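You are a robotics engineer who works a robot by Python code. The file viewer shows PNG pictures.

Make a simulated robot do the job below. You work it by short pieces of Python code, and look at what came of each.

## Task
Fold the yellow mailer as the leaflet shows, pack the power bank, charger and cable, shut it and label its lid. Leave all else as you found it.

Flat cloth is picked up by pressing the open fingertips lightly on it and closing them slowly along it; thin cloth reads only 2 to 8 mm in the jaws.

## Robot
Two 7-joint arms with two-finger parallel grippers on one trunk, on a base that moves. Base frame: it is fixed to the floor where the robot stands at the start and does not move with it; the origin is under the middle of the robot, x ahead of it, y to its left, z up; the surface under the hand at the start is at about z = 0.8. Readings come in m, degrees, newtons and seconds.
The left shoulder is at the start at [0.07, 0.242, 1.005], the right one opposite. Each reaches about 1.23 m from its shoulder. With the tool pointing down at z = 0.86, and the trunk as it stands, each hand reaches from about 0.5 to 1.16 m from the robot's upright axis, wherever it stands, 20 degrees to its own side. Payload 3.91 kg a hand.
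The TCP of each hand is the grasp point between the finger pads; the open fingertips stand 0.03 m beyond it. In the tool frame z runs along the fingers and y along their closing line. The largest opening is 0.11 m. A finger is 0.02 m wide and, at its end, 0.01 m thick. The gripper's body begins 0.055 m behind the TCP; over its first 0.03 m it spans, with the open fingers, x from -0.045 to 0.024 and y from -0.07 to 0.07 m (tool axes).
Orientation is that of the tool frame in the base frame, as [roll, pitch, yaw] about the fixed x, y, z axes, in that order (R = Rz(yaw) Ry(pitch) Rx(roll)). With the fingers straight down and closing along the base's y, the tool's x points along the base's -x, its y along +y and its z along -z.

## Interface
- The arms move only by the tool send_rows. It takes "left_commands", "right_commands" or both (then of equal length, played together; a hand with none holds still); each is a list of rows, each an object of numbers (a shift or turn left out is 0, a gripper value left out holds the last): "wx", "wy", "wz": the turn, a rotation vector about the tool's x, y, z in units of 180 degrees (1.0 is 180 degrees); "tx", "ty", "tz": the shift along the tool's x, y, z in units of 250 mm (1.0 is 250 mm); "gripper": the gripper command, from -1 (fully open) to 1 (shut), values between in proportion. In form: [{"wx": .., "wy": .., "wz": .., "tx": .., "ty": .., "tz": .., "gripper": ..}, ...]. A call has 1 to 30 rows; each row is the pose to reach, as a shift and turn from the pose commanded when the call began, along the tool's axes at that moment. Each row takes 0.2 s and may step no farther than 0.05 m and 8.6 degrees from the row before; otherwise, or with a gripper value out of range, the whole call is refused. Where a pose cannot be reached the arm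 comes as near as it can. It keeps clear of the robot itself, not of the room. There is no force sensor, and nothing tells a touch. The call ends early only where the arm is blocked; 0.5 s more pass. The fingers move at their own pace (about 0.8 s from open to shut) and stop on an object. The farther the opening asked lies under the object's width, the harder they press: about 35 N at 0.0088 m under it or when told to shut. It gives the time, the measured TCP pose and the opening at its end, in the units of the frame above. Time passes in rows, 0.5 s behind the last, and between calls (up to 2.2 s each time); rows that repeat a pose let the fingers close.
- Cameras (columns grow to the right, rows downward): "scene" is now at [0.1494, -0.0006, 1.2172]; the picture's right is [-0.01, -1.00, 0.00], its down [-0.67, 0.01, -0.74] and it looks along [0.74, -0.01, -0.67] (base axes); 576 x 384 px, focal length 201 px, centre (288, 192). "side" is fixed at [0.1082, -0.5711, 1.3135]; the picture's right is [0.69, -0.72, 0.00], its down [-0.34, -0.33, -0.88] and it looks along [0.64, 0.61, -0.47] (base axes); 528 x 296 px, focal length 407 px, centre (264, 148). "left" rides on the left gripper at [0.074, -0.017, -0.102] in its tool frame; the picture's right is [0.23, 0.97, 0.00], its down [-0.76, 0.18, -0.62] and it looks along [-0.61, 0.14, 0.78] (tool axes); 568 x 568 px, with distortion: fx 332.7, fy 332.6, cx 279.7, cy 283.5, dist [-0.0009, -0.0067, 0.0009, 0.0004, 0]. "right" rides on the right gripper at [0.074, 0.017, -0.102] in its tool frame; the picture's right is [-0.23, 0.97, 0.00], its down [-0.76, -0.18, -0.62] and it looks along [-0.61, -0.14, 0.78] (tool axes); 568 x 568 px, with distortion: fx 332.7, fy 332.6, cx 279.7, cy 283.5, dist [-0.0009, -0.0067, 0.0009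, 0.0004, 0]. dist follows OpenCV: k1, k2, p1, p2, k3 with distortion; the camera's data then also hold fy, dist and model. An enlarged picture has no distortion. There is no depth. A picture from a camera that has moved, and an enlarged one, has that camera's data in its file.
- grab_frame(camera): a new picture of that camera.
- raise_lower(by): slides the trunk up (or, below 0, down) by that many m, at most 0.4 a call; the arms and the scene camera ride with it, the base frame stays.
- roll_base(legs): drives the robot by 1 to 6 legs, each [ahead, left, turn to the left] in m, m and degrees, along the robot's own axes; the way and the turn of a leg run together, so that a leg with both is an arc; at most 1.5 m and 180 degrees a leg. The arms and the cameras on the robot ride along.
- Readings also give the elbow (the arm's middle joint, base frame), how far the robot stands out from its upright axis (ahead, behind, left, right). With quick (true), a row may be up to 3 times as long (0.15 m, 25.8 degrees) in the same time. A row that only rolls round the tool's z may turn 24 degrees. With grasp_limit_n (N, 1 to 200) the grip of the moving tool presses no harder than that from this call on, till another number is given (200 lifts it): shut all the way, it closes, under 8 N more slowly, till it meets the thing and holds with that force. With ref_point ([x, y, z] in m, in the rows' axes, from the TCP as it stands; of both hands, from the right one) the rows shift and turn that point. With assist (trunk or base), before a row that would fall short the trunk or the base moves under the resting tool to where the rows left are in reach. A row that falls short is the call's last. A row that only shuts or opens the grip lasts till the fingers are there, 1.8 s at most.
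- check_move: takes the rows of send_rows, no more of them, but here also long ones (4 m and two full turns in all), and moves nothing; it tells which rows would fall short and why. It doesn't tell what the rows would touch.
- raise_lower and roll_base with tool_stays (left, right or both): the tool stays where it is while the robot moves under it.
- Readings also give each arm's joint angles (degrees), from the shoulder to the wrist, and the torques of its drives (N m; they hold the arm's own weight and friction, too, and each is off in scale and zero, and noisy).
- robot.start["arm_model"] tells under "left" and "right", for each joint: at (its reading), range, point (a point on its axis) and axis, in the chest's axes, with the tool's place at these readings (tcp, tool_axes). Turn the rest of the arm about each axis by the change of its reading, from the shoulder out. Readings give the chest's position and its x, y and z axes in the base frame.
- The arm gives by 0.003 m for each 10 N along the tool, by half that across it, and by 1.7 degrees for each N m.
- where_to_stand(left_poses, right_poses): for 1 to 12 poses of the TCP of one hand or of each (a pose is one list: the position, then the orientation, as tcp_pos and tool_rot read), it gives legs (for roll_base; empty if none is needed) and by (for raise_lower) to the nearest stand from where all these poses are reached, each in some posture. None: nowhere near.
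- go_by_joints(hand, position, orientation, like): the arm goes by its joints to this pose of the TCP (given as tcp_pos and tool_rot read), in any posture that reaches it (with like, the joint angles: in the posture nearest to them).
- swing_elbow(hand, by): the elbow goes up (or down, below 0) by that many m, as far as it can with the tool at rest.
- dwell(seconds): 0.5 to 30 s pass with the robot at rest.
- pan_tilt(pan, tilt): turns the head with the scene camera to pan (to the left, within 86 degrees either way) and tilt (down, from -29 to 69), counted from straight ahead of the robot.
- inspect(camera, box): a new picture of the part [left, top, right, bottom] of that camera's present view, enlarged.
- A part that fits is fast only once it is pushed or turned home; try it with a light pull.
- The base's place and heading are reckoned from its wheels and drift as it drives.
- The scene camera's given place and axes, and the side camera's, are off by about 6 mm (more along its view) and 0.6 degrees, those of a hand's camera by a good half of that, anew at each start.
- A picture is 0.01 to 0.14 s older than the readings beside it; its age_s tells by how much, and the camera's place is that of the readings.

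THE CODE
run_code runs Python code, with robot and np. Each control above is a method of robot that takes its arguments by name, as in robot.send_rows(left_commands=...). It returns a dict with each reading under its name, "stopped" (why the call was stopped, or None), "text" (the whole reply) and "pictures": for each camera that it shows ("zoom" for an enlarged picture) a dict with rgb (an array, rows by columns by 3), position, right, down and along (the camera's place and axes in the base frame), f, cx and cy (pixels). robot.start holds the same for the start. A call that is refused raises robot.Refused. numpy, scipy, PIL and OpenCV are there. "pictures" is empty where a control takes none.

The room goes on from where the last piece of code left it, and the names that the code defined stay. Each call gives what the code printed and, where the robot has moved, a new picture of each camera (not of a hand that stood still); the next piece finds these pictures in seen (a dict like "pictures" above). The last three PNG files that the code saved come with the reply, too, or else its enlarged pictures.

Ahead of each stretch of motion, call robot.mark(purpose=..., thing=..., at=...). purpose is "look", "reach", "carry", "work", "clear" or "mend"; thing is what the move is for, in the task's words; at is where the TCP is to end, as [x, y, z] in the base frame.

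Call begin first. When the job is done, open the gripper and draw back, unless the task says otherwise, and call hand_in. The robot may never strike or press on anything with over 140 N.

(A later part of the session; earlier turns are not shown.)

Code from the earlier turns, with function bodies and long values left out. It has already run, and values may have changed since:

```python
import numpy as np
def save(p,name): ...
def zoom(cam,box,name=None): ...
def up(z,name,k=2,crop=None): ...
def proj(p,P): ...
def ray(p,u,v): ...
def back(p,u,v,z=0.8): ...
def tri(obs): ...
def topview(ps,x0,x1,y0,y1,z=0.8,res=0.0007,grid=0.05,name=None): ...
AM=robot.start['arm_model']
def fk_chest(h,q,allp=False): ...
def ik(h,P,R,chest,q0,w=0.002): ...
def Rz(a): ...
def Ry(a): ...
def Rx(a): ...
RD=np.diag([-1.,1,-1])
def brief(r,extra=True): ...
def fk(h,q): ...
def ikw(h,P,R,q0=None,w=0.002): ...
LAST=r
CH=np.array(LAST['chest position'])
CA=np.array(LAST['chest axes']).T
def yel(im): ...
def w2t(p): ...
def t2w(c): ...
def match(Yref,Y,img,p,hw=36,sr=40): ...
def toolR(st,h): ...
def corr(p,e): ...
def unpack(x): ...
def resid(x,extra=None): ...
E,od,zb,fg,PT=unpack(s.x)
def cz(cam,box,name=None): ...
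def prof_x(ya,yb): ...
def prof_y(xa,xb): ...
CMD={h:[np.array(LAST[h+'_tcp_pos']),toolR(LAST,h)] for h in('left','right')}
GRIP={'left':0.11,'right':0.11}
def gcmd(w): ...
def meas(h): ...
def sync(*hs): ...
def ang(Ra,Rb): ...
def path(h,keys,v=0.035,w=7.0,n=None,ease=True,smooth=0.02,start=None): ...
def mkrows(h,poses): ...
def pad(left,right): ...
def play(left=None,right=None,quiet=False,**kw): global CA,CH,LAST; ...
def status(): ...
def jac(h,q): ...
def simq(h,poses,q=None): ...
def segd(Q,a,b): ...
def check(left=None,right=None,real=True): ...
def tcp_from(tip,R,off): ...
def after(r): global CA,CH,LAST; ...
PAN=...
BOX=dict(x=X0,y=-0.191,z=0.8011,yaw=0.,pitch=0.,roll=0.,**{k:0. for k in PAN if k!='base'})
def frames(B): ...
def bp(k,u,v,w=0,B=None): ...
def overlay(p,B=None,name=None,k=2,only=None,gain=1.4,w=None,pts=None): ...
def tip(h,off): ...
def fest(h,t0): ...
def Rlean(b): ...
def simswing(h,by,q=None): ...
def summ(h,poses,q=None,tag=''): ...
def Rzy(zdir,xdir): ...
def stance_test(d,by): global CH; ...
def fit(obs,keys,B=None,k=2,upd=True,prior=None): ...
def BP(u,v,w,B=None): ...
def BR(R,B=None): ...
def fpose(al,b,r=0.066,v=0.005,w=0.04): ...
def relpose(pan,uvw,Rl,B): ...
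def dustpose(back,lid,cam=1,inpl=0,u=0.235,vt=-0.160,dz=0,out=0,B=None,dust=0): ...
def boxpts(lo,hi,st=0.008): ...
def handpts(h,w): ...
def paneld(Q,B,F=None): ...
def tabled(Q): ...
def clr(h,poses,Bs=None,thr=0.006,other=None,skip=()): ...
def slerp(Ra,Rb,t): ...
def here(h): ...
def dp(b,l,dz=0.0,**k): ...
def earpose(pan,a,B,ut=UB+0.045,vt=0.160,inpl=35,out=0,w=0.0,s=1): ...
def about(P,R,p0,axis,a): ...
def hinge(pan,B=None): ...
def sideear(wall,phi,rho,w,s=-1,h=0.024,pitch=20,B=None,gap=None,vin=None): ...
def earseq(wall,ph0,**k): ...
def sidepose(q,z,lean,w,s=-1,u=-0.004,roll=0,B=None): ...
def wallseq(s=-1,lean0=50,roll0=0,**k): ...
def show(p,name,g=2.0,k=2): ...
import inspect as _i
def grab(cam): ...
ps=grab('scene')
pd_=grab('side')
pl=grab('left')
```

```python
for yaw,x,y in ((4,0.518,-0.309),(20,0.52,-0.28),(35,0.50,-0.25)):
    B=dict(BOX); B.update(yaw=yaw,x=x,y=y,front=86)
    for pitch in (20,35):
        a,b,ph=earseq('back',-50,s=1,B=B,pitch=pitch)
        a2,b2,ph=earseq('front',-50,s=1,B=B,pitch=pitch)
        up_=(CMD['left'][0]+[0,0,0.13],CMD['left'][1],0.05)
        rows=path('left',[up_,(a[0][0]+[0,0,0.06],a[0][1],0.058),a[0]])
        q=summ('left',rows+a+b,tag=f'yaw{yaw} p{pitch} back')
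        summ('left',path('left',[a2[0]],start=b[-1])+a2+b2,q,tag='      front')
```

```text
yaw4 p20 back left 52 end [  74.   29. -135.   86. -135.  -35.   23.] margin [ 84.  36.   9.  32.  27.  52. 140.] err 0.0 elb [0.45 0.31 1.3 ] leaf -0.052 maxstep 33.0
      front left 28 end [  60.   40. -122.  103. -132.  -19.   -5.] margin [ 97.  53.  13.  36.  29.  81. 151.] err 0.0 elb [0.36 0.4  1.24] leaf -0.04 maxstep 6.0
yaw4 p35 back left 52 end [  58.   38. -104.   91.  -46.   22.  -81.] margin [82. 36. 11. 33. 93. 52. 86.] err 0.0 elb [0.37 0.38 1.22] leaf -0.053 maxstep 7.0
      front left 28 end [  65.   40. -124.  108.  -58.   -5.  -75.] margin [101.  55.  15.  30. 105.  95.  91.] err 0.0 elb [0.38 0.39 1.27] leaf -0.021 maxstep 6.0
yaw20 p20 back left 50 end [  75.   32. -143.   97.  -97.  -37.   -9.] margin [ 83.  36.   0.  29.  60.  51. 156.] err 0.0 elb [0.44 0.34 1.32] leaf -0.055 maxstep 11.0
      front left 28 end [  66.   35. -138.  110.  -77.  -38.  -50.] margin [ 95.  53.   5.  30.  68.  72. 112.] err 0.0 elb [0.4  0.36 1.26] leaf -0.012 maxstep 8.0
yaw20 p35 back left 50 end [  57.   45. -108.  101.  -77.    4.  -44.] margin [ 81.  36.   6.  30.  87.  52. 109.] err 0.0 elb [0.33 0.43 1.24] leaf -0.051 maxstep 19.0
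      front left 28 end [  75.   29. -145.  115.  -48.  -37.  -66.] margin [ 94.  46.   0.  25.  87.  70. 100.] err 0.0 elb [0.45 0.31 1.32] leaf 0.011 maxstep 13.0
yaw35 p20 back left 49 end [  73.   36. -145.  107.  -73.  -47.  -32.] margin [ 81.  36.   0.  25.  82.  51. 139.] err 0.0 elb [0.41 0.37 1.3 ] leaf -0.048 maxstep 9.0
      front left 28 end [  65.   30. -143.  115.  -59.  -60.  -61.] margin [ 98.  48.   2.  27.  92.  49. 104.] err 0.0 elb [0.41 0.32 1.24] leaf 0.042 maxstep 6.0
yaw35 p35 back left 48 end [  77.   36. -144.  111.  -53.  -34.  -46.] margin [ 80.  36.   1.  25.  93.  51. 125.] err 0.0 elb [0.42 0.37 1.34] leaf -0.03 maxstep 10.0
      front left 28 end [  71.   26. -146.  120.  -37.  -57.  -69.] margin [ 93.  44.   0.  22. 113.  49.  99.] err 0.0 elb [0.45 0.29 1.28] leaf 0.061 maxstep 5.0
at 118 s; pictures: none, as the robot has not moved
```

```python
def carry(h,B0,B1,n=None,lift=0.0,w=None,v=0.02,wr=5):
    "rows that take the held box from pose B0 to B1"
    P,R=CMD[h]; R0,t0=frames(B0)['base']; Pl,Rl=R0.T@(P-t0),R0.T@R
    n=n or int(np.ceil(max(abs(B1['yaw']-B0['yaw'])/wr,np.hypot(B1['x']-B0['x'],B1['y']-B0['y'])/v)))+2
    out=[];Bs=[]
    for i in range(1,n+1):
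        f=i/n; f=0.5*f+0.5*(3*f*f-2*f**3); B=dict(B0)
        for k in('x','y','yaw'): B[k]=B0[k]+(B1[k]-B0[k])*f
        Rb,t=frames(B)['base']; out.append((Rb@Pl+t+[0,0,lift*min(1,3*np.sin(np.pi*i/n))],Rb@Rl,GRIP[h] if w is None else w)); Bs.append(B)
    return out,Bs
PH3=[(-.055,.079,10,.064),(-.055,.069,8,.060),(-.053,.058,5,.056),(-.049,.046,3,.052),(-.044,.034,1,.046),(-.037,.023,0,.039),(-.030,.015,0,.031),(-.023,.011,0,.024),(-.017,.009,0,.018),(-.013,.008,0,.0135),(-.0112,.008,0,.0115),(-.0112,.008,0,.0115)]
for yaw,x,y in ((35,0.50,-0.32),(45,0.52,-0.32),(55,0.54,-0.31)):
    B=dict(BOX); B.update(yaw=yaw,x=x,y=y,front=86)
    rr,_=carry('right',BOX,B,w=0.0115); q=summ('right',rr,tag=f'--- yaw{yaw} carry')
    Rp=BR(RD,B); rr2=path('right',[(rr[-1][0]+[0,0,0.085],Rp,0.03),(BP(-0.01,-0.05,0.12,B),Rp,0.04),(BP(-0.01,-0.05,0.025,B),Rp,0.04)],start=rr[-1]); summ('right',rr2,q,'   press')
    a,b,ph=earseq('back',-62,s=1,B=B); a2,b2,ph=earseq('front',-48,s=1,B=B)
    up_=(CMD['left'][0]+[0,0,0.13],CMD['left'][1],0.05)
    rows=path('left',[up_,(BP(0,0.22,0.15,B),slerp(up_[1],a[0][1],0.6),0.058),a[0]])
    q=summ('left',rows,tag='   to ear'); q=summ('left',a+b,q,tag='   back')
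    q=summ('left',path('left',[a2[0]],start=b[-1])+a2+b2,q,tag='   front')
    sq,st=wallseq(1,B=B); sq+=[sidepose(*p,s=1,B=B) for p in PH3]
    q=summ('left',path('left',[sq[0]],start=b2[-1]),q,tag='   to wall'); q=summ('left',sq,q,tag='   wall')
```

```text
--- yaw35 carry right 9 end [  29.   43.  -57.  101. -133.   83. -168.] margin [88. 66. 90. 39. 28. 29.  4.] err 0.0 elb [ 0.21 -0.76  1.11] leaf 0.475 maxstep 4.0
   press right 9 end [  27.   41.  -59.  104. -136.   85. -162.] margin [93. 64. 88. 34. 28. 25.  5.] err 0.0 elb [ 0.2  -0.75  1.09] leaf 0.422 maxstep 3.0
   to ear left 27 end [  75.   30. -147.  100.  -72.  -47.  -24.] margin [ 82.  35.   0.  13.  92.  35. 141.] err 0.0 elb [0.45 0.32 1.32] leaf 0.0 maxstep 8.0
   back left 20 end [  73.   28. -145.  107.  -64.  -51.  -36.] margin [ 95.  47.   0.  37.  92.  64. 135.] err 0.0 elb [0.45 0.31 1.3 ] leaf 0.0 maxstep 2.0
   front left 27 end [  66.   20. -144.  113.  -52.  -65.  -62.] margin [ 98.  39.   2.  29. 101.  45. 104.] err 0.0 elb [0.45 0.24 1.23] leaf 0.084 maxstep 5.0
   to wall left 15 end [  66.   35. -146.  115.  -44.  -47. -156.] margin [104.  43.   1.  29. 111.  50.  16.] err 0.0 elb [0.4  0.36 1.26] leaf 0.125 maxstep 8.0
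   wall left 27 end [  99.  -14. -146.  122.   53.  -39. -171.] margin [ 68.   8.   1.  15. 110.  66.   1.] err 0.184 elb [ 0.51 -0.08  1.52] leaf 0.125 maxstep 9.0
--- yaw45 carry right 11 end [  50.   45.  -84.   96. -121.   72. -170.] margin [88. 65. 63. 39. 28. 29.  2.] err 0.0 elb [ 0.31 -0.77  1.2 ] leaf 0.464 maxstep 10.0
   press right 9 end [  48.   44.  -85.  101. -126.   73. -163.] margin [114.  67.  62.  37.  38.  37.   2.] err 0.0 elb [ 0.3  -0.76  1.19] leaf 0.418 maxstep 3.0
   to ear left 26 end [  74.   30. -146.  104.  -59.  -56.  -33.] margin [ 82.  29.   1.  14.  93.  28. 138.] err 0.0 elb [0.44 0.32 1.31] leaf 0.035 maxstep 8.0
   back left 20 end [  71.   26. -144.  109.  -53.  -60.  -42.] margin [ 96.  46.   0.  35. 105.  54. 130.] err 0.0 elb [0.45 0.29 1.28] leaf 0.035 maxstep 2.0
   front left 27 end [  64.   16. -142.  112.  -43.  -75.  -63.] margin [100.  34.   3.  30. 112.  35. 104.] err 0.0 elb [0.45 0.19 1.21] leaf 0.109 maxstep 4.0
   to wall left 15 end [  64.   28. -147.  117.  -36.  -62. -154.] margin [105.  38.   0.  27. 121.  40.  18.] err 0.0 elb [0.42 0.3  1.23] leaf 0.127 maxstep 7.0
   wall left 27 end [  94.   -9. -147.  116.   55.  -39. -171.] margin [ 71.  13.   0.  13. 108.  53.   1.] err 0.129 elb [ 0.52 -0.03  1.47] leaf 0.163 maxstep 8.0
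--- yaw55 carry right 13 end [  77.   37. -121.   92. -105.   52. -172.] margin [88. 60. 26. 39. 28. 29.  0.] err 0.0 elb [ 0.43 -0.71  1.34] leaf 0.442 maxstep 14.0
   press right 9 end [  75.   36. -122.   98. -111.   53. -162.] margin [88. 59. 25. 41. 53. 58.  0.] err 0.0 elb [ 0.43 -0.71  1.33] leaf 0.402 maxstep 3.0
   to ear left 25 end [  72.   29. -146.  107.  -50.  -65.  -37.] margin [ 82.  25.   0.  15.  93.  24. 135.] err 0.0 elb [0.44 0.31 1.29] leaf 0.07 maxstep 9.0
   back left 20 end [  69.   24. -143.  110.  -44.  -70.  -44.] margin [ 98.  45.   1.  33. 114.  44. 127.] err 0.0 elb [0.45 0.27 1.26] leaf 0.07 maxstep 2.0
   front left 27 end [  62.   12. -140.  110.  -35.  -84.  -62.] margin [102.  29.   4.  32. 121.  27. 106.] err 0.0 elb [0.45 0.16 1.19] leaf 0.111 maxstep 4.0
   to wall left 15 end [  62.   21. -147.  117.  -28.  -74. -149.] margin [105.  33.   0.  27. 130.  31.  23.] err 0.0 elb [0.43 0.25 1.2 ] leaf 0.119 maxstep 7.0
   wall left 27 end [  91.   -5. -146.  112.   59.  -40. -172.] margin [ 73.  17.   0.  13. 103.  41.   0.] err 0.09 elb [0.53 0.   1.45] leaf 0.142 maxstep 8.0
at 118 s; pictures: none, as the robot has not moved
```

```python
print(AM['left'].keys()); 
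p,R,pts=fk('left',LAST['left_joint angles']); print(np.round(pts,3),p)
print({k:v for k,v in LAST.items() if k not in('pictures','text')})
def postures(h,P,R,n=40,seed=0):
    rg=np.array(AM[h]['range']); rs=np.random.RandomState(seed); out=[]
    for i in range(n):
        q0=rg[:,0]+(rg[:,1]-rg[:,0])*(0.1+0.8*rs.rand(7)); q=q0
        for k in range(8): q,e=simq(h,[(P,R,0)],q)[0]
        if e<1e-3 and all(np.abs(q-o).max()>12 for o in out): out.append(q)
    return out
B=dict(BOX); B['front']=86
a,b,ph=earseq('back',-62,s=1,B=B)
for q in sorted(postures('left',a[-1][0],a[-1][1],60),key=lambda q:q[2]):
    summ('left',[a[-1]],q)
```

```text
dict_keys(['at', 'range', 'point', 'axis', 'slides', 'tcp', 'tool_axes'])
[[-0.009 -0.017  1.466]
 [-0.009  0.069  1.467]
 [ 0.143  0.105  1.423]
 [ 0.5    0.157  1.3  ]
 [ 0.52   0.025  1.204]
 [ 0.489 -0.264  1.028]
 [ 0.489 -0.264  0.973]] [ 0.4903 -0.2629  0.8384]
{'stopped': None, 'clock': 117.5, 'left_tcp_pos': [0.4944, -0.263, 0.8331], 'left_tool_rot': [180.0, -0.3, 91.0], 'left_gripper_width': 0.0502, 'left_joint angles': [73.8, 12.6, -121.7, 97.5, 66.1, -59.1, 7.2], 'left_joint torques': [39.04, -3.11, 9.5, 1.03, -0.41, 0.48, -0.17], 'left_elbow': [0.4963, 0.1576, 1.2981], 'right_tcp_pos': [0.5231, -0.4275, 0.8377], 'right_tool_rot': [180.0, 0.1, -175.6], 'right_gripper_width': 0.0282, 'right_joint angles': [21.3, 44.4, -50.6, 106.7, -136.1, 85.7, -137.5], 'right_joint torques': [20.83, 8.81, 17.57, 11.55, 0.07, 0.2, 0.21], 'right_elbow': [0.1568, -0.7698, 1.0966], "right joints allow a turn about the tool's z of": [340.0, -40.0], 'trunk travel left (down, up)': [-0.91, 0.03], 'robot x, y, heading': [-0.0802, -0.1696, 0.2], 'stands out': [0.677, 0.27, 0.413, 0.702], 'chest position': [-0.0699, -0.1727, 1.4652], 'chest axes':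 [[1.0, -0.0006, -0.0073], [0.0006, 1.0, 0.0021], [0.0073, -0.0021, 1.0]], 'head pan, tilt': [-0.8, 41.4]}
 left 1 end [  65.   30. -120.   84. -155.  -27.   38.] margin [105.  53.  27.  60.   9.  88. 134.] err 0.0 elb [0.42 0.31 1.25] leaf -0.027 maxstep 0
 left 1 end [  63.   31. -117.   84.   19.   27. -138.] margin [107.  54.  30.  60. 145.  88.  34.] err 0.0 elb [0.41 0.32 1.23] leaf -0.027 maxstep 0
 left 1 end [  52.   34.  -99.   84.  -12.   26. -115.] margin [118.  57.  48.  60. 152.  89.  57.] err 0.0 elb [0.36 0.34 1.18] leaf -0.027 maxstep 0
 left 1 end [ 39.  34. -79.  84. -43.  31. -93.] margin [105.  57.  68.  60. 121.  84.  79.] err 0.0 elb [0.3  0.34 1.11] leaf -0.022 maxstep 0
 left 1 end [ 33.  32. -70.  84. 125. -36.  93.] margin [99. 55. 77. 60. 39. 79. 79.] err 0.0 elb [0.26 0.33 1.08] leaf -0.02 maxstep 0
 left 1 end [ 31.  32. -67.  84. -58.  37. -85.] margin [ 97.  55.  80.  60. 106.  78.  87.] err 0.0 elb [0.25 0.33 1.07] leaf -0.017 maxstep 0
 left 1 end [ 21.  26. -49.  84. -75.  48. -78.] margin [87. 49. 98. 60. 89. 67. 94.] err 0.0 elb [0.19 0.28 1.01] leaf -0.002 maxstep 0
 left 1 end [ 11.  15. -28.  84.  87. -64. 104.] margin [ 77.  38. 119.  60.  77.  51.  68.] err 0.0 elb [0.13 0.19 0.96] leaf 0.028 maxstep 0
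 left 1 end [  9.   9. -21.  84. -99.  70. -77.] margin [ 75.  32. 126.  60.  65.  45.  95.] err 0.0 elb [0.11 0.15 0.94] leaf 0.041 maxstep 0
at 118 s; pictures: none, as the robot has not moved
```

```python
def leftwall(B,u0=-0.055,u1=0.0):
    n=10; sq=[];st=[]
    for i in range(15):
        f=np.clip((i-2)/7,0,1); s_,t_=wallseq(1,B=B,u=u0+(u1-u0)*f); sq.append(s_[i]); st.append(t_[i])
    return sq+[sidepose(*p,s=1,B=B,u=u1) for p in PH3],st
for yaw,x,y in ((20,0.475,-0.32),(28,0.49,-0.32)):
  for by in (-0.25,-0.33,-0.37):
    B=dict(BOX); B.update(yaw=yaw,x=x,y=y,front=86)
    if by==-0.25:
        rr,_=carry('right',BOX,B,w=0.0115); q=summ('right',rr,tag=f'--- yaw{yaw} carry')
        Rp=BR(RD,B); rr2=path('right',[(rr[-1][0]+[0,0,0.085],Rp,0.03),(BP(-0.01,-0.05,0.12,B),Rp,0.04),(BP(-0.01,-0.05,0.025,B),Rp,0.04)],start=rr[-1]); summ('right',rr2,q,'   press')
    a,b,ph=earseq('back',-62,s=1,B=B); a2,b2,ph=earseq('front',-48,s=1,B=B)
    q=simswing('left',by); print('swing',by,np.round(q),np.round(fk('left',q)[2][3],2))
    up_=(CMD['left'][0]+[0,0,0.13],CMD['left'][1],0.05)
    rows=path('left',[up_,(BP(0,0.22,0.15,B),slerp(up_[1],a[0][1],0.6),0.058),a[0]])
    q=summ('left',rows,q,tag='   to ear'); q=summ('left',a+b,q,tag='   back')
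    q=summ('left',path('left',[a2[0]],start=b[-1])+a2+b2,q,tag='   front')
    sq,st=leftwall(B)
    q=summ('left',path('left',[sq[0]],start=b2[-1]),q,tag='   to wall'); q=summ('left',sq,q,tag='   wall')
```

```text
--- yaw20 carry right 6 end [  23.   46.  -54.  107. -135.   84. -152.] margin [88. 67. 93. 37. 28. 30. 20.] err 0.0 elb [ 0.17 -0.79  1.11] leaf 0.484 maxstep 3.0
   press right 9 end [  22.   42.  -57.  109. -139.   86. -146.] margin [88. 65. 90. 29. 25. 23. 21.] err 0.0 elb [ 0.17 -0.75  1.08] leaf 0.425 maxstep 2.0
swing -0.25 [ 37.  18. -75.  97.  40. -91. -17.] [0.31 0.2  1.05]
   to ear left 29 end [ 18.  38. -55.  92. -66.  27. -78.] margin [84. 41. 41. 14. 92. 16. 94.] err 0.0 elb [0.15 0.38 1.05] leaf -0.03 maxstep 21.0
   back left 20 end [ 16.  41. -60. 101. -72.  19. -72.] margin [80. 60. 81. 42. 86. 88. 93.] err 0.0 elb [0.13 0.4  1.06] leaf -0.031 maxstep 3.0
   front left 27 end [   5.   41.  -62.  112. -119.   10.  -44.] margin [ 60.  56.  73.  29.  36.  98. 101.] err 0.0 elb [0.05 0.4  1.04] leaf 0.037 maxstep 23.0
   to wall left 15 end [  19.   54.  -81.  114. -154.   15.  -86.] margin [ 72.  64.  66.  30.  10. 100.  86.] err 0.0 elb [0.11 0.49 1.14] leaf 0.094 maxstep 4.0
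   wall left 27 end [  43.   26.  -87.  107. -136.   85.  -79.] margin [85. 48. 60. 16. 10. 29. 86.] err 0.0 elb [0.33 0.28 1.1 ] leaf 0.094 maxstep 7.0
swing -0.33 [  21.   11.  -55.   97.   23. -100.  -33.] [0.2  0.14 0.97]
   to ear left 29 end [  33.   43.  -77.   92.  -33.   17. -101.] margin [ 87.  33.  62.  14. 131.   4.  71.] err 0.0 elb [0.23 0.41 1.12] leaf -0.036 maxstep 8.0
   back left 20 end [  30.   45.  -80.  101.  -35.    9. -101.] margin [ 95.  63.  63.  42. 129.  98.  70.] err 0.0 elb [0.21 0.42 1.12] leaf -0.036 maxstep 2.0
   front left 27 end [  22.   45.  -83.  112.  -44.   -6. -110.] margin [ 80.  62.  59.  29. 116. 104.  59.] err 0.0 elb [0.15 0.42 1.09] leaf 0.038 maxstep 3.0
   to wall left 15 end [  61.   45. -135.  114.  -51.  -25. -167.] margin [ 89.  68.  12.  30. 110.  90.   5.] err 0.0 elb [0.33 0.43 1.25] leaf 0.094 maxstep 5.0
   wall left 27 end [ 113.  -22. -144.  133.   47.  -33. -167.] margin [ 54.   1.   3.  11. 113.  78.   5.] err 0.285 elb [ 0.46 -0.15  1.63] leaf 0.053 maxstep 30.0
swing -0.37 [   7.   -2.  -36.   97.    2. -105.  -53.] [0.09 0.03 0.94]
   to ear left 29 end [  61.   40. -118.   92. -125.  -22.    9.] margin [ 74.  20.  27.  14.  39.   3. 119.] err 0.0 elb [0.36 0.39 1.24] leaf -0.04 maxstep 50.0
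   back left 20 end [  51.   44. -107.  101. -119.  -14.   -6.] margin [109.  62.  29.  42.  39.  93. 163.] err 0.0 elb [0.31 0.42 1.2 ] leaf -0.04 maxstep 3.0
   front left 27 end [   7.   41.  -65.  112. -125.    8.  -37.] margin [ 62.  57.  43.  29.  31. 102. 134.] err 0.0 elb [0.06 0.4  1.05] leaf 0.037 maxstep 11.0
   to wall left 15 end [  23.   55.  -86.  114. -160.   14.  -78.] margin [ 74.  65.  61.  30.   4. 101.  94.] err 0.0 elb [0.13 0.49 1.15] leaf 0.094 maxstep 3.0
   wall left 27 end [  49.   26.  -94.  107. -132.   81.  -75.] margin [89. 48. 53. 16.  4. 33. 94.] err 0.0 elb [0.37 0.28 1.13] leaf 0.094 maxstep 7.0
--- yaw28 carry right 7 end [  26.   45.  -56.  103. -133.   84. -160.] margin [88. 67. 91. 39. 28. 30. 12.] err 0.0 elb [ 0.19 -0.77  1.11] leaf 0.482 maxstep 4.0
   press right 9 end [  25.   41.  -58.  106. -138.   85. -155.] margin [91. 64. 89. 32. 26. 24. 12.] err 0.0 elb [ 0.19 -0.75  1.09] leaf 0.424 maxstep 2.0
swing -0.25 [ 37.  18. -75.  97.  40. -91. -17.] [0.31 0.2  1.05]
   to ear left 28 end [  50.   44. -104.   96. -114.  -15.   -7.] margin [103.  41.  36.  13.  50.  16. 113.] err 0.0 elb [0.3  0.42 1.2 ] leaf -0.018 maxstep 29.0
   back left 20 end [ 24.  44. -74. 104. -71.   2. -66.] margin [ 84.  60.  43.  40.  50. 100. 106.] err 0.0 elb [0.17 0.42 1.09] leaf -0.018 maxstep 28.0
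   front left 27 end [  35.   42. -102.  113.  -59.  -26.  -86.] margin [92. 59. 42. 29. 92. 83. 81.] err 0.0 elb [0.23 0.4  1.11] leaf 0.062 maxstep 9.0
   to wall left 15 end [  63.   38. -142.  116.  -46.  -40. -164.] margin [102.  61.   5.  28. 105.  75.   8.] err 0.0 elb [0.37 0.39 1.24] leaf 0.136 maxstep 6.0
   wall left 27 end [ 105.  -19. -146.  125.   53.  -34. -171.] margin [ 63.   3.   1.  14. 111.  70.   1.] err 0.215 elb [ 0.48 -0.13  1.57] leaf 0.136 maxstep 12.0
swing -0.33 [  21.   11.  -55.   97.   23. -100.  -33.] [0.2  0.14 0.97]
   to ear left 28 end [ 24.  43. -67.  96. -49.  11. -88.] margin [ 87.  33.  59.  13. 115.   4.  84.] err 0.0 elb [0.17 0.41 1.09] leaf -0.015 maxstep 9.0
   back left 20 end [ 25.  45. -76. 104. -51.   1. -86.] margin [ 87.  63.  65.  40. 113. 104.  84.] err 0.0 elb [0.17 0.42 1.1 ] leaf -0.015 maxstep 3.0
   front left 27 end [ 25.  42. -90. 113. -53. -20. -97.] margin [ 86.  60.  54.  29. 107.  90.  71.] err 0.0 elb [0.17 0.41 1.08] leaf 0.062 maxstep 4.0
   to wall left 15 end [  58.   42. -135.  116.  -44.  -36. -170.] margin [ 92.  65.  12.  28. 110.  79.   2.] err 0.0 elb [0.33 0.41 1.23] leaf 0.136 maxstep 6.0
   wall left 27 end [ 107.  -20. -142.  128.   55.  -38. -170.] margin [ 61.   3.   5.  12. 109.  65.   2.] err 0.257 elb [ 0.48 -0.14  1.58] leaf 0.122 maxstep 19.0
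swing -0.37 [   7.   -2.  -36.   97.    2. -105.  -53.] [0.09 0.03 0.94]
   to ear left 28 end [  63.   40. -123.   96.  -97.  -26.  -15.] margin [ 74.  20.  22.  13.  67.   3. 119.] err 0.0 elb [0.37 0.4  1.25] leaf -0.02 maxstep 50.0
   back left 20 end [  57.   42. -118.  104.  -82.  -25.  -36.] margin [107.  59.  24.  40.  67.  89. 132.] err 0.0 elb [0.34 0.4  1.22] leaf -0.02 maxstep 4.0
   front left 27 end [  52.   36. -123.  113.  -62.  -39.  -73.] margin [113.  54.  22.  29.  85.  69.  93.] err 0.0 elb [0.34 0.36 1.17] leaf 0.062 maxstep 8.0
   to wall left 15 end [  66.   35. -147.  116.  -48.  -43. -159.] margin [104.  56.   0.  28. 102.  72.  13.] err 0.0 elb [0.4  0.36 1.26] leaf 0.136 maxstep 8.0
   wall left 27 end [ 106.  -20. -147.  125.   52.  -33. -170.] margin [ 62.   2.   0.  15. 111.  70.   2.] err 0.212 elb [ 0.48 -0.14  1.57] leaf 0.136 maxstep 11.0
at 118 s; pictures: none, as the robot has not moved
```

```python
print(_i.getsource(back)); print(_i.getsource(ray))
for px,z in (((875,537),0.0),((662,690),0.0),((668,686),0),((385,692),0)):
    print(px,np.round(back(ps,(px[0]/2,px[1]/2),z),3))
z=cz('scene',[400,130,576,384],'a.png')
z=cz('scene',[0,230,400,384],'b.png')
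```

```text
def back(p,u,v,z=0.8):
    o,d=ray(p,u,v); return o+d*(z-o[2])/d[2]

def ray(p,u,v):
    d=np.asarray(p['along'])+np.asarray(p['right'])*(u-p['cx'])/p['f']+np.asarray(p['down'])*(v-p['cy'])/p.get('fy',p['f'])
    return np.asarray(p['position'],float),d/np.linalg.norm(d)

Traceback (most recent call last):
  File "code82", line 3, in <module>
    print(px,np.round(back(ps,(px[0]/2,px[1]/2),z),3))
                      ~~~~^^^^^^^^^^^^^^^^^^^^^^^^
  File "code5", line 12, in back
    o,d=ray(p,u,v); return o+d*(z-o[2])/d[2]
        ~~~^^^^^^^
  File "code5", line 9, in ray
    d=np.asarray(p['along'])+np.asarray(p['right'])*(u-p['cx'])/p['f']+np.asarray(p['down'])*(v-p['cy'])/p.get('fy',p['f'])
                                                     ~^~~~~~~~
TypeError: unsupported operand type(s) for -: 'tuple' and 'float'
at 118 s; pictures: none, as the robot has not moved
```

```python
for px,z in (((875,537),0.0),((662,690),0.0),((668,686),0),((385,692),0)):
    print(px,np.round(back(ps,px[0]/2,px[1]/2,z),3))
z=cz('scene',[400,130,576,384],'a.png')
z=cz('scene',[0,230,400,384],'b.png')
```

```text
(875, 537) [ 0.914 -1.468  0.   ]
(662, 690) [ 0.4   -0.448  0.   ]
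(668, 686) [ 0.41 -0.47  0.  ]
(385, 692) [0.417 0.486 0.   ]
at 118 s; pictures: a.png, b.png
```

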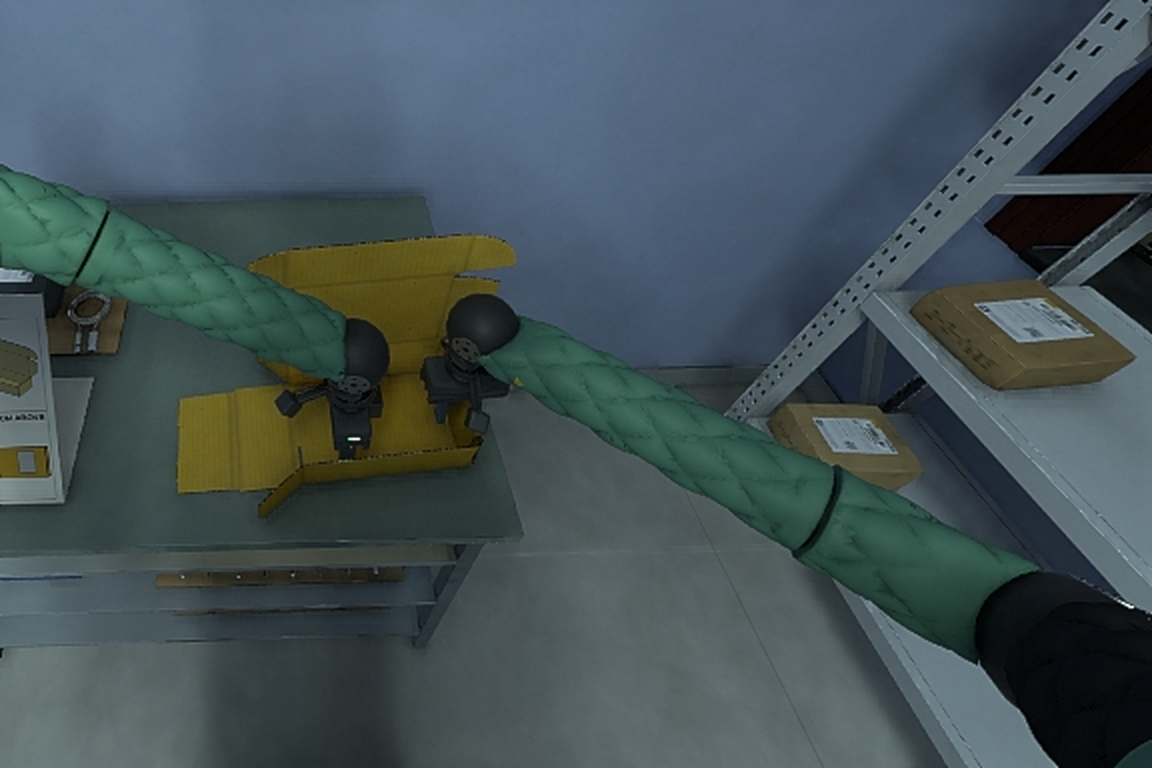

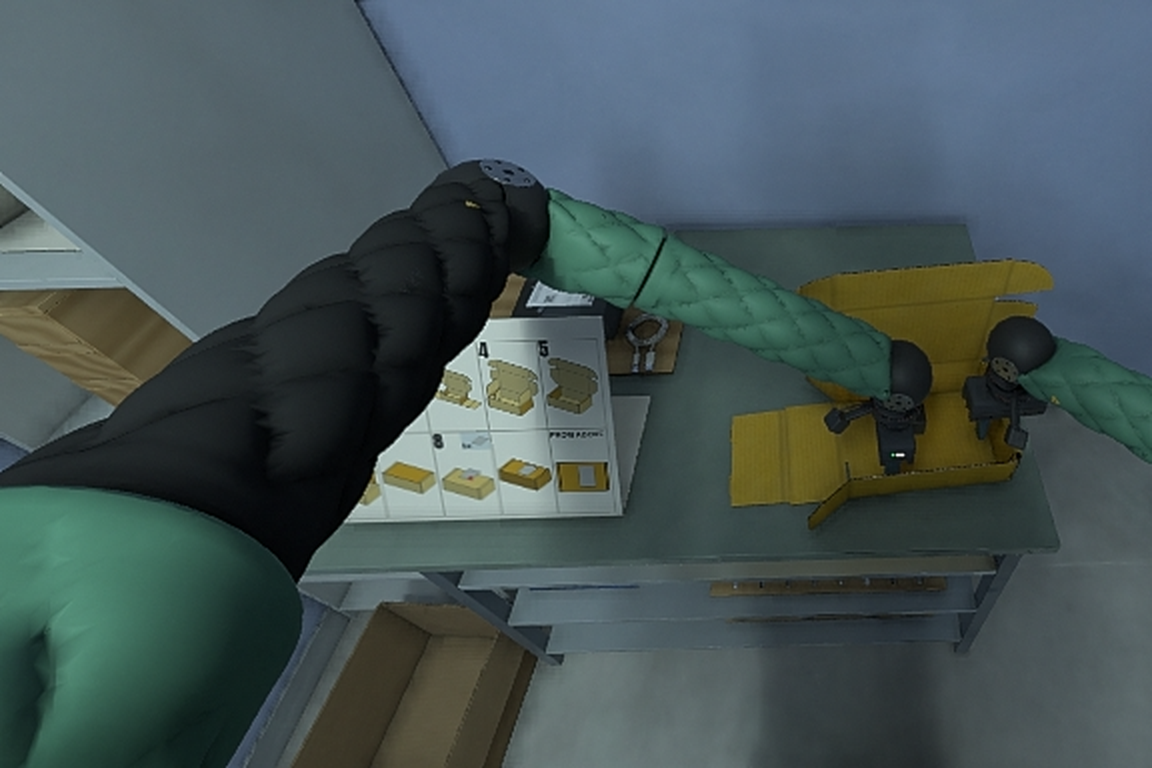

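```python
from contextlib import contextmanager
@contextmanager
def chest(ch,ca):
    global CH,CA
    o=(CH,CA); CH,CA=np.array(ch),np.array(ca)
    try: yield
    finally: CH,CA=o
def jline(h,q0,q1,n=16):
    out=[]
    for f in np.linspace(0,1,n+1)[1:]:
        q=np.array(q0)+(np.array(q1)-np.array(q0))*f; p,R,pts=fk(h,q); out.append((p,R,0.055))
    return out
def moved(B1,B0=None):
    B0=B0 or BOX; Q=Rz(B1['yaw']-B0['yaw']); t=np.array([B1['x'],B1['y'],0])-Q@np.array([B0['x'],B0['y'],0]); return Q,t
for yaw,x,y in ((20,0.475,-0.32),(24,0.482,-0.32)):
    B=dict(BOX); B.update(yaw=yaw,x=x,y=y,front=86); Q,t=moved(B)
    print('base ->',Q@np.r_[LAST['robot x, y, heading'][:2],0]+t)
    up0=(CMD['left'][0]+[0,0,0.11],CMD['left'][1],0.05)
    q_up=simq('left',path('left',[up0]))[-1][0]
    with chest(Q@CH+t,Q@CA):
        up_=(Q@up0[0]+t,Q@up0[1],0.05)
        a,b,ph=earseq('back',-62,s=1,B=B); a2,b2,ph=earseq('front',-48,s=1,B=B)
        for by in (0,-0.15,-0.25,-0.3):
            q=simswing('left',by,q_up) if by else q_up; print('swing',by,np.round(q),np.round(fk('left',q)[2][3],2))
            rows=path('left',[(BP(0,0.22,0.15,B),slerp(up_[1],a[0][1],0.6),0.058),a[0]],start=up_)
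            q=summ('left',rows,q,tag='   to ear'); q=summ('left',a+b,q,tag='   back')
            q=summ('left',path('left',[a2[0]],start=b[-1])+a2+b2,q,tag='   front')
            sq,st=leftwall(B)
            q=summ('left',path('left',[sq[0]],start=b2[-1]),q,tag='   to wall'); q=summ('left',sq,q,tag='   wall')
```

```text
base -> [-0.139 -0.35   0.   ]
swing 0 [  80.   15. -118.  105.   71.  -64.    8.] [0.34 0.15 1.36]
   to ear left 27 end [  77.   21. -144.   73. -129.  -46.   28.] margin [ 82.  38.   3.  22.  35.  52. 144.] err 0.0 elb [0.29 0.2  1.32] leaf -0.008 maxstep 17.0
   back left 20 end [  77.   26. -141.   86. -127.  -39.   19.] margin [ 93.  44.   3.  57.  34.  69. 144.] err 0.0 elb [0.26 0.24 1.32] leaf -0.02 maxstep 2.0
   front left 27 end [  65.   38. -129.  103. -120.  -24.  -13.] margin [ 94.  50.   6.  36.  38.  78. 148.] err 0.0 elb [0.16 0.3  1.26] leaf 0.037 maxstep 7.0
   to wall left 15 end [  67.   46. -131.  101. -159.   -9.  -64.] margin [101.  61.  13.  42.   5.  92. 108.] err 0.0 elb [0.11 0.35 1.29] leaf 0.094 maxstep 4.0
   wall left 27 end [  91.    4. -147.  100. -103.   34.  -74.] margin [69. 25.  0. 28.  5. 81. 98.] err 0.0 elb [0.38 0.06 1.45] leaf 0.094 maxstep 13.0
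swing -0.15 [ 61.  21. -96. 105.  59. -83.  -1.] [0.26 0.17 1.21]
   to ear left 27 end [ 34.  30. -63.  73. -53.  47. -91.] margin [ 99.  44.  27.  22. 106.  33.  81.] err 0.0 elb [0.07 0.21 1.08] leaf -0.007 maxstep 13.0
   back left 20 end [ 30.  36. -65.  86. -56.  40. -88.] margin [ 95.  53.  80.  57. 106.  68.  81.] err 0.0 elb [0.01 0.25 1.08] leaf -0.02 maxstep 2.0
   front left 27 end [ 20.  43. -67. 103. -64.  26. -93.] margin [81. 60. 75. 36. 95. 77. 76.] err 0.0 elb [-0.08  0.27  1.08] leaf 0.038 maxstep 4.0
   to wall left 15 end [  19.   50.  -65.  101.  -87.   34. -161.] margin [85. 66. 80. 42. 77. 80. 11.] err 0.0 elb [-0.11  0.32  1.12] leaf 0.094 maxstep 5.0
   wall left 27 end [  43.   26.  -81.  100. -133.   84. -103.] margin [85. 48. 66. 28. 31. 29. 11.] err 0.0 elb [0.14 0.19 1.1 ] leaf 0.094 maxstep 8.0
swing -0.25 [ 47.  20. -79. 105.  49. -94. -10.] [0.19 0.15 1.12]
   to ear left 27 end [  43.   33.  -80.   73.  -35.   41. -101.] margin [109.  44.  44.  22. 116.  22.  71.] err 0.0 elb [0.11 0.24 1.13] leaf -0.009 maxstep 8.0
   back left 20 end [ 41.  39. -82.  86. -36.  33. -99.] margin [106.  56.  63.  57. 126.  74.  71.] err 0.0 elb [0.06 0.28 1.13] leaf -0.02 maxstep 2.0
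   front left 27 end [  31.   45.  -83.  103.  -43.   18. -108.] margin [ 92.  62.  60.  36. 119.  84.  61.] err 0.0 elb [-0.03  0.3   1.12] leaf 0.038 maxstep 4.0
   to wall left 15 end [  32.   53.  -82.  101.  -78.   25. -163.] margin [97. 68. 64. 42. 86. 89.  9.] err 0.0 elb [-0.06  0.34  1.17] leaf 0.094 maxstep 4.0
   wall left 27 end [  56.   26.  -97.  100. -125.   75.  -95.] margin [98. 48. 50. 28. 39. 39.  9.] err 0.0 elb [0.2  0.21 1.18] leaf 0.094 maxstep 11.0
swing -0.3 [  38.   18.  -70.  105.   43. -101.  -16.] [0.15 0.12 1.06]
   to ear left 27 end [  49.   33.  -90.   73.  -22.   38. -108.] margin [105.  42.  51.  22. 122.  15.  64.] err 0.0 elb [0.13 0.25 1.16] leaf -0.012 maxstep 7.0
   back left 20 end [  47.   39.  -91.   86.  -24.   30. -108.] margin [113.  56.  54.  57. 140.  77.  63.] err 0.0 elb [0.09 0.29 1.16] leaf -0.02 maxstep 2.0
   front left 27 end [  37.   45.  -90.  103.  -30.   16. -119.] margin [ 97.  63.  54.  36. 133.  86.  49.] err 0.0 elb [-0.    0.31  1.14] leaf 0.038 maxstep 4.0
   to wall left 15 end [  41.   53.  -94.  101.  -70.   20. -167.] margin [103.  69.  53.  42.  94.  93.   5.] err 0.0 elb [-0.03  0.36  1.2 ] leaf 0.094 maxstep 4.0
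   wall left 27 end [  67.   23. -112.  100. -119.   65.  -89.] margin [100.  46.  35.  28.  45.  49.   5.] err 0.0 elb [0.26 0.2  1.26] leaf 0.094 maxstep 14.0
base -> [-0.1284 -0.3928  0.    ]
swing 0 [  80.   15. -118.  105.   71.  -64.    8.] [0.31 0.13 1.36]
   to ear left 27 end [  77.   21. -144.   73. -129.  -46.   28.] margin [ 82.  38.   3.  22.  35.  52. 144.] err 0.0 elb [0.26 0.18 1.32] leaf -0.006 maxstep 17.0
   back left 20 end [  77.   26. -141.   86. -127.  -39.   19.] margin [ 93.  44.   3.  57.  34.  69. 144.] err 0.0 elb [0.23 0.22 1.32] leaf -0.019 maxstep 2.0
   front left 27 end [  65.   38. -129.  103. -120.  -24.  -13.] margin [ 94.  50.   6.  36.  38.  78. 148.] err 0.0 elb [0.12 0.28 1.26] leaf 0.049 maxstep 7.0
   to wall left 15 end [  67.   46. -131.  101. -159.   -9.  -64.] margin [101.  61.  13.  42.   5.  92. 108.] err 0.0 elb [0.07 0.32 1.29] leaf 0.115 maxstep 4.0
   wall left 27 end [  91.    4. -147.  100. -103.   34.  -74.] margin [69. 25.  0. 28.  5. 81. 98.] err 0.0 elb [0.36 0.05 1.45] leaf 0.115 maxstep 13.0
swing -0.15 [ 61.  21. -96. 105.  59. -83.  -1.] [0.23 0.16 1.21]
   to ear left 27 end [ 34.  30. -63.  73. -53.  47. -91.] margin [ 99.  44.  27.  22. 106.  33.  81.] err 0.0 elb [0.04 0.18 1.08] leaf -0.006 maxstep 13.0
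   back left 20 end [ 30.  36. -65.  86. -56.  40. -88.] margin [ 95.  53.  80.  57. 106.  68.  81.] err 0.0 elb [-0.02  0.21  1.08] leaf -0.019 maxstep 2.0
   front left 27 end [ 20.  43. -67. 103. -64.  26. -93.] margin [81. 60. 75. 36. 95. 77. 76.] err 0.0 elb [-0.11  0.23  1.08] leaf 0.049 maxstep 4.0
   to wall left 15 end [  19.   50.  -65.  101.  -87.   34. -161.] margin [85. 66. 80. 42. 77. 80. 11.] err 0.0 elb [-0.15  0.27  1.12] leaf 0.115 maxstep 5.0
   wall left 27 end [  43.   26.  -81.  100. -133.   84. -103.] margin [85. 48. 66. 28. 31. 29. 11.] err 0.0 elb [0.11 0.17 1.1 ] leaf 0.115 maxstep 8.0
swing -0.25 [ 47.  20. -79. 105.  49. -94. -10.] [0.17 0.13 1.12]
   to ear left 27 end [  43.   33.  -80.   73.  -35.   41. -101.] margin [109.  44.  44.  22. 116.  22.  71.] err 0.0 elb [0.08 0.22 1.13] leaf -0.006 maxstep 8.0
   back left 20 end [ 41.  39. -82.  86. -36.  33. -99.] margin [106.  56.  63.  57. 126.  74.  71.] err 0.0 elb [0.03 0.25 1.13] leaf -0.019 maxstep 2.0
   front left 27 end [  31.   45.  -83.  103.  -43.   18. -108.] margin [ 92.  62.  60.  36. 119.  84.  61.] err 0.0 elb [-0.06  0.27  1.12] leaf 0.049 maxstep 4.0
   to wall left 15 end [  32.   53.  -82.  101.  -78.   25. -163.] margin [97. 68. 64. 42. 86. 89.  9.] err 0.0 elb [-0.1   0.31  1.17] leaf 0.115 maxstep 4.0
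   wall left 27 end [  56.   26.  -97.  100. -125.   75.  -95.] margin [98. 48. 50. 28. 39. 39.  9.] err 0.0 elb [0.17 0.19 1.18] leaf 0.115 maxstep 11.0
swing -0.3 [  38.   18.  -70.  105.   43. -101.  -16.] [0.13 0.1  1.06]
   to ear left 27 end [  49.   33.  -90.   73.  -22.   38. -108.] margin [105.  42.  51.  22. 122.  15.  64.] err 0.0 elb [0.1  0.23 1.16] leaf -0.006 maxstep 7.0
   back left 20 end [  47.   39.  -91.   86.  -24.   30. -108.] margin [113.  56.  54.  57. 140.  77.  63.] err 0.0 elb [0.06 0.26 1.16] leaf -0.019 maxstep 2.0
   front left 27 end [  37.   45.  -90.  103.  -30.   16. -119.] margin [ 97.  63.  54.  36. 133.  86.  49.] err 0.0 elb [-0.04  0.28  1.14] leaf 0.049 maxstep 4.0
   to wall left 15 end [  41.   53.  -94.  101.  -70.   20. -167.] margin [103.  69.  53.  42.  94.  93.   5.] err 0.0 elb [-0.06  0.32  1.2 ] leaf 0.115 maxstep 4.0
   wall left 27 end [  67.   23. -112.  100. -119.   65.  -89.] margin [100.  46.  35.  28.  45.  49.   5.] err 0.0 elb [0.23 0.19 1.26] leaf 0.115 maxstep 14.0
at 118 s; pictures: none, as the robot has not moved
```

```python
Pr,Rr=CMD['right']; Pl,Rl=CMD['left']
R_=[(Pr,Rr,0.016),(Pr,Rr,0.010),(Pr,Rr,0.010),(Pr,Rr,0.010)]
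Lup=BP(-0.012,0.075,0.150)
L_=[(Pl,Rl,0.05)]+path('left',[(Pl+[0,0,0.06],Rl,0.04),(Lup,Rl,0.02)])
R_=R_+[(Pr+[0,0,0.001],Rr,0.010)]
l,r_=pad(L_,R_); clr('left',l,other=r_); check(L_,R_)
robot.mark(purpose='reach',thing='yellow mailer',at=[float(a) for a in Pr])
play(L_,R_)
P,R=meas('right'); Rb,tb=frames(BOX)['base']; HOLD=(Rb.T@(P-tb),Rb.T@R); print(HOLD[0])
```

```text
left 0 f+:base 0; f+:table -5; f-:base 0; f-:table -5; body:front 3
left 1 f+:base 6; f-:base 6
left 7 rows; q end [  82.   18. -119.  107.   72.  -63.    7.] max err 0.0002 leaflet clr 0.129 elbow [0.5084 0.2048 1.3774]
right 7 rows; q end [  21.   44.  -51.  106. -136.   86. -138.] max err 0.0001 leaflet clr 0.483 elbow [ 0.1629 -0.7703  1.0931]
every row is in reach
left P [ 0.501  -0.2331  0.953 ] err mm [-0.1  2.1  1.9] rot err [-0.1  0.1  0. ] w 0.0203 q [82.5, 18.5, -118.3, 108.7, 71.3, -64.1, 7.6] elb [0.5044, 0.2119, 1.3758]
right P [ 0.5227 -0.4283  0.8415] err mm [-0.2 -0.2  1.4] rot err [-0.1 -0.   0.3] w 0.0125 q [21.4, 44.7, -50.5, 107.2, -136.0, 86.1, -137.2] elb [0.1577, -0.7719, 1.0966]
t 120.2 chest [-0.0689, -0.1734, 1.464]
[-0.0042 -0.1192  0.0404]
at 120 s; pictures: scene, right, left, side
```

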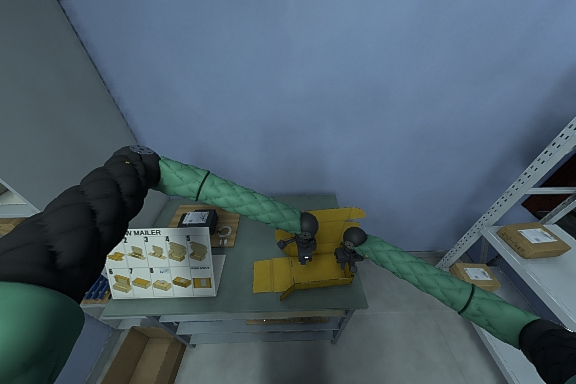

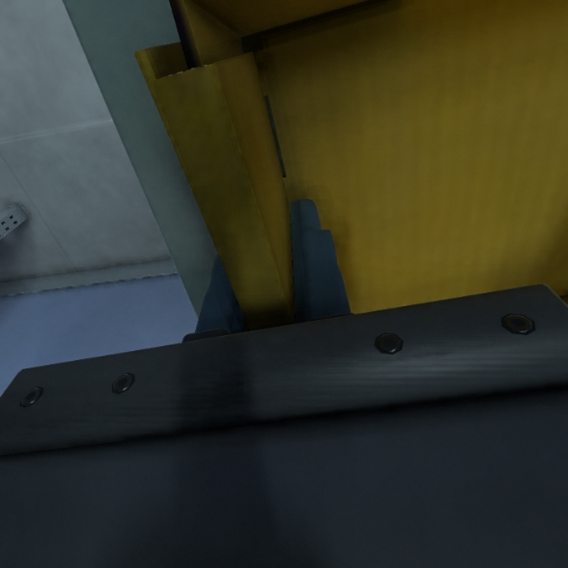

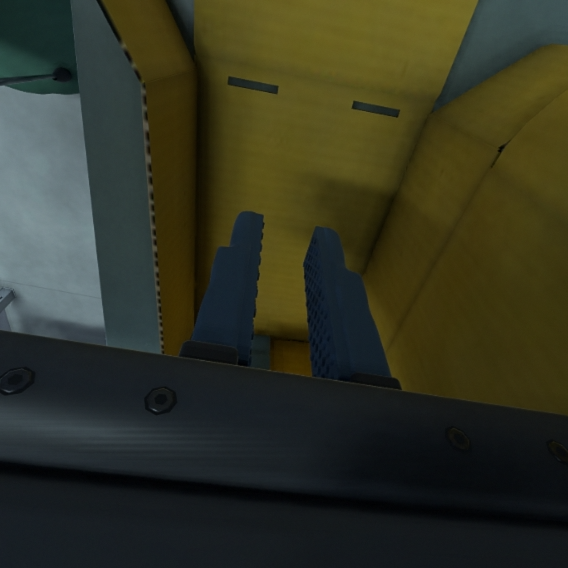

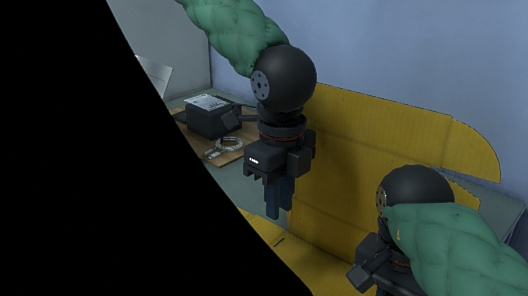

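```python
z=cz('left',[215,290,345,400],None); show(z,'a.png',2.5,1)
pl=grab('left'); overlay(pl,name='b.png',gain=2.0)
B1=dict(BOX); B1.update(yaw=20,x=0.475,y=-0.348); Q,t=moved(B1)
bx,by,bh=LAST['robot x, y, heading']; d=(Q@np.array([bx,by,0])+t-[bx,by,0]); th=B1['yaw']-BOX['yaw']
dl=Rz(-bh)@d; tw=Rz(-th/2)@dl*(np.radians(th/2)/np.sin(np.radians(th/2))); print(d,dl,tw,th)
```

```text
[-0.0587 -0.2084  0.    ] [-0.0595 -0.2082  0.    ] [-0.088  -0.1986  0.    ] 15.922699569747376
at 120 s; pictures: a.png, b.png
```

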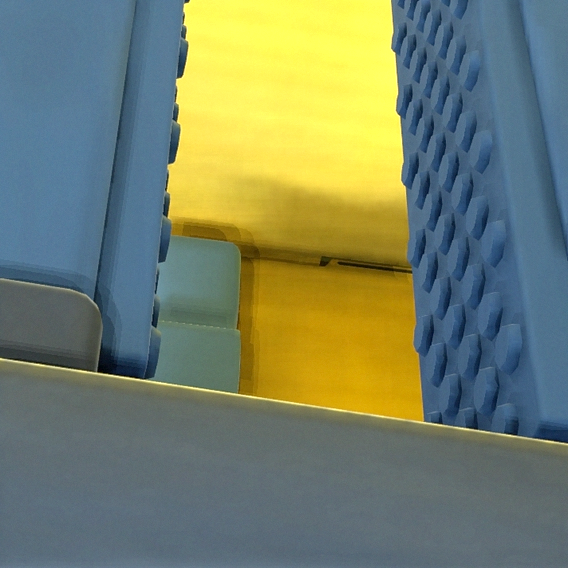

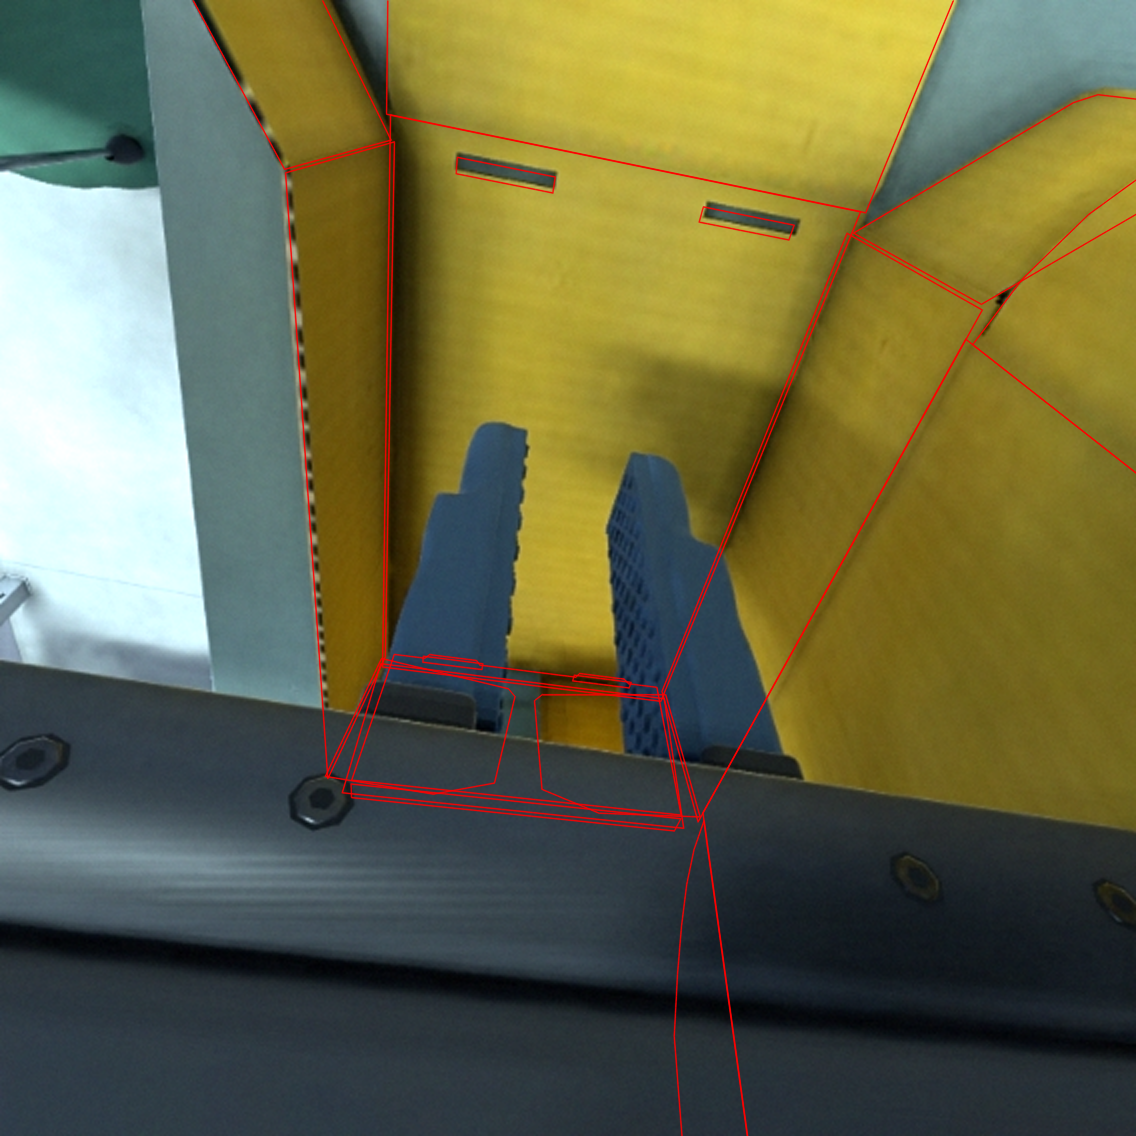

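```python
def boxfrom(h,hold):
    P,R=meas(h); Rb=R@hold[1].T; yaw=np.degrees(np.arctan2(Rb[1,0],Rb[0,0])); t=P-Rz(yaw)@hold[0]; return dict(x=t[0],y=t[1],yaw=yaw)
robot.mark(purpose='carry',thing='yellow mailer',at=[float(a) for a in Q@meas('right')[0]+t])
r=robot.roll_base(legs=[[-0.088,-0.1986,15.9]]); after(r); print(r['stopped'],r['robot x, y, heading']); sync('left','right'); status()
nb=boxfrom('right',HOLD); print(nb); BOX.update(nb)
ps=grab('scene'); pl=grab('left'); pd_=grab('side'); overlay(ps,name='a.png'); overlay(pl,name='b.png',gain=2.0); overlay(pd_,name='c.png')
```

```text
None [-0.1375, -0.3797, 16.1]
left P [ 0.4365 -0.2833  0.9515] err mm [0. 0. 0.] rot err [0. 0. 0.] w 0.0203 q [82.4, 18.4, -118.3, 108.7, 71.3, -64.1, 7.6] elb [0.3164, 0.145, 1.38]
right P [ 0.5129 -0.4633  0.8409] err mm [0. 0. 0.] rot err [0. 0. 0.] w 0.0125 q [21.3, 44.7, -50.4, 107.2, -136.0, 86.0, -137.1] elb [0.2554, -0.8945, 1.0983]
t 122.6 chest [-0.1278, -0.3846, 1.4635]
{'x': np.float64(0.475564106213541), 'y': np.float64(-0.35005897332795854), 'yaw': np.float64(20.277304853644917)}
at 123 s; pictures: scene, right, left, side, a.png, b.png, c.png
```

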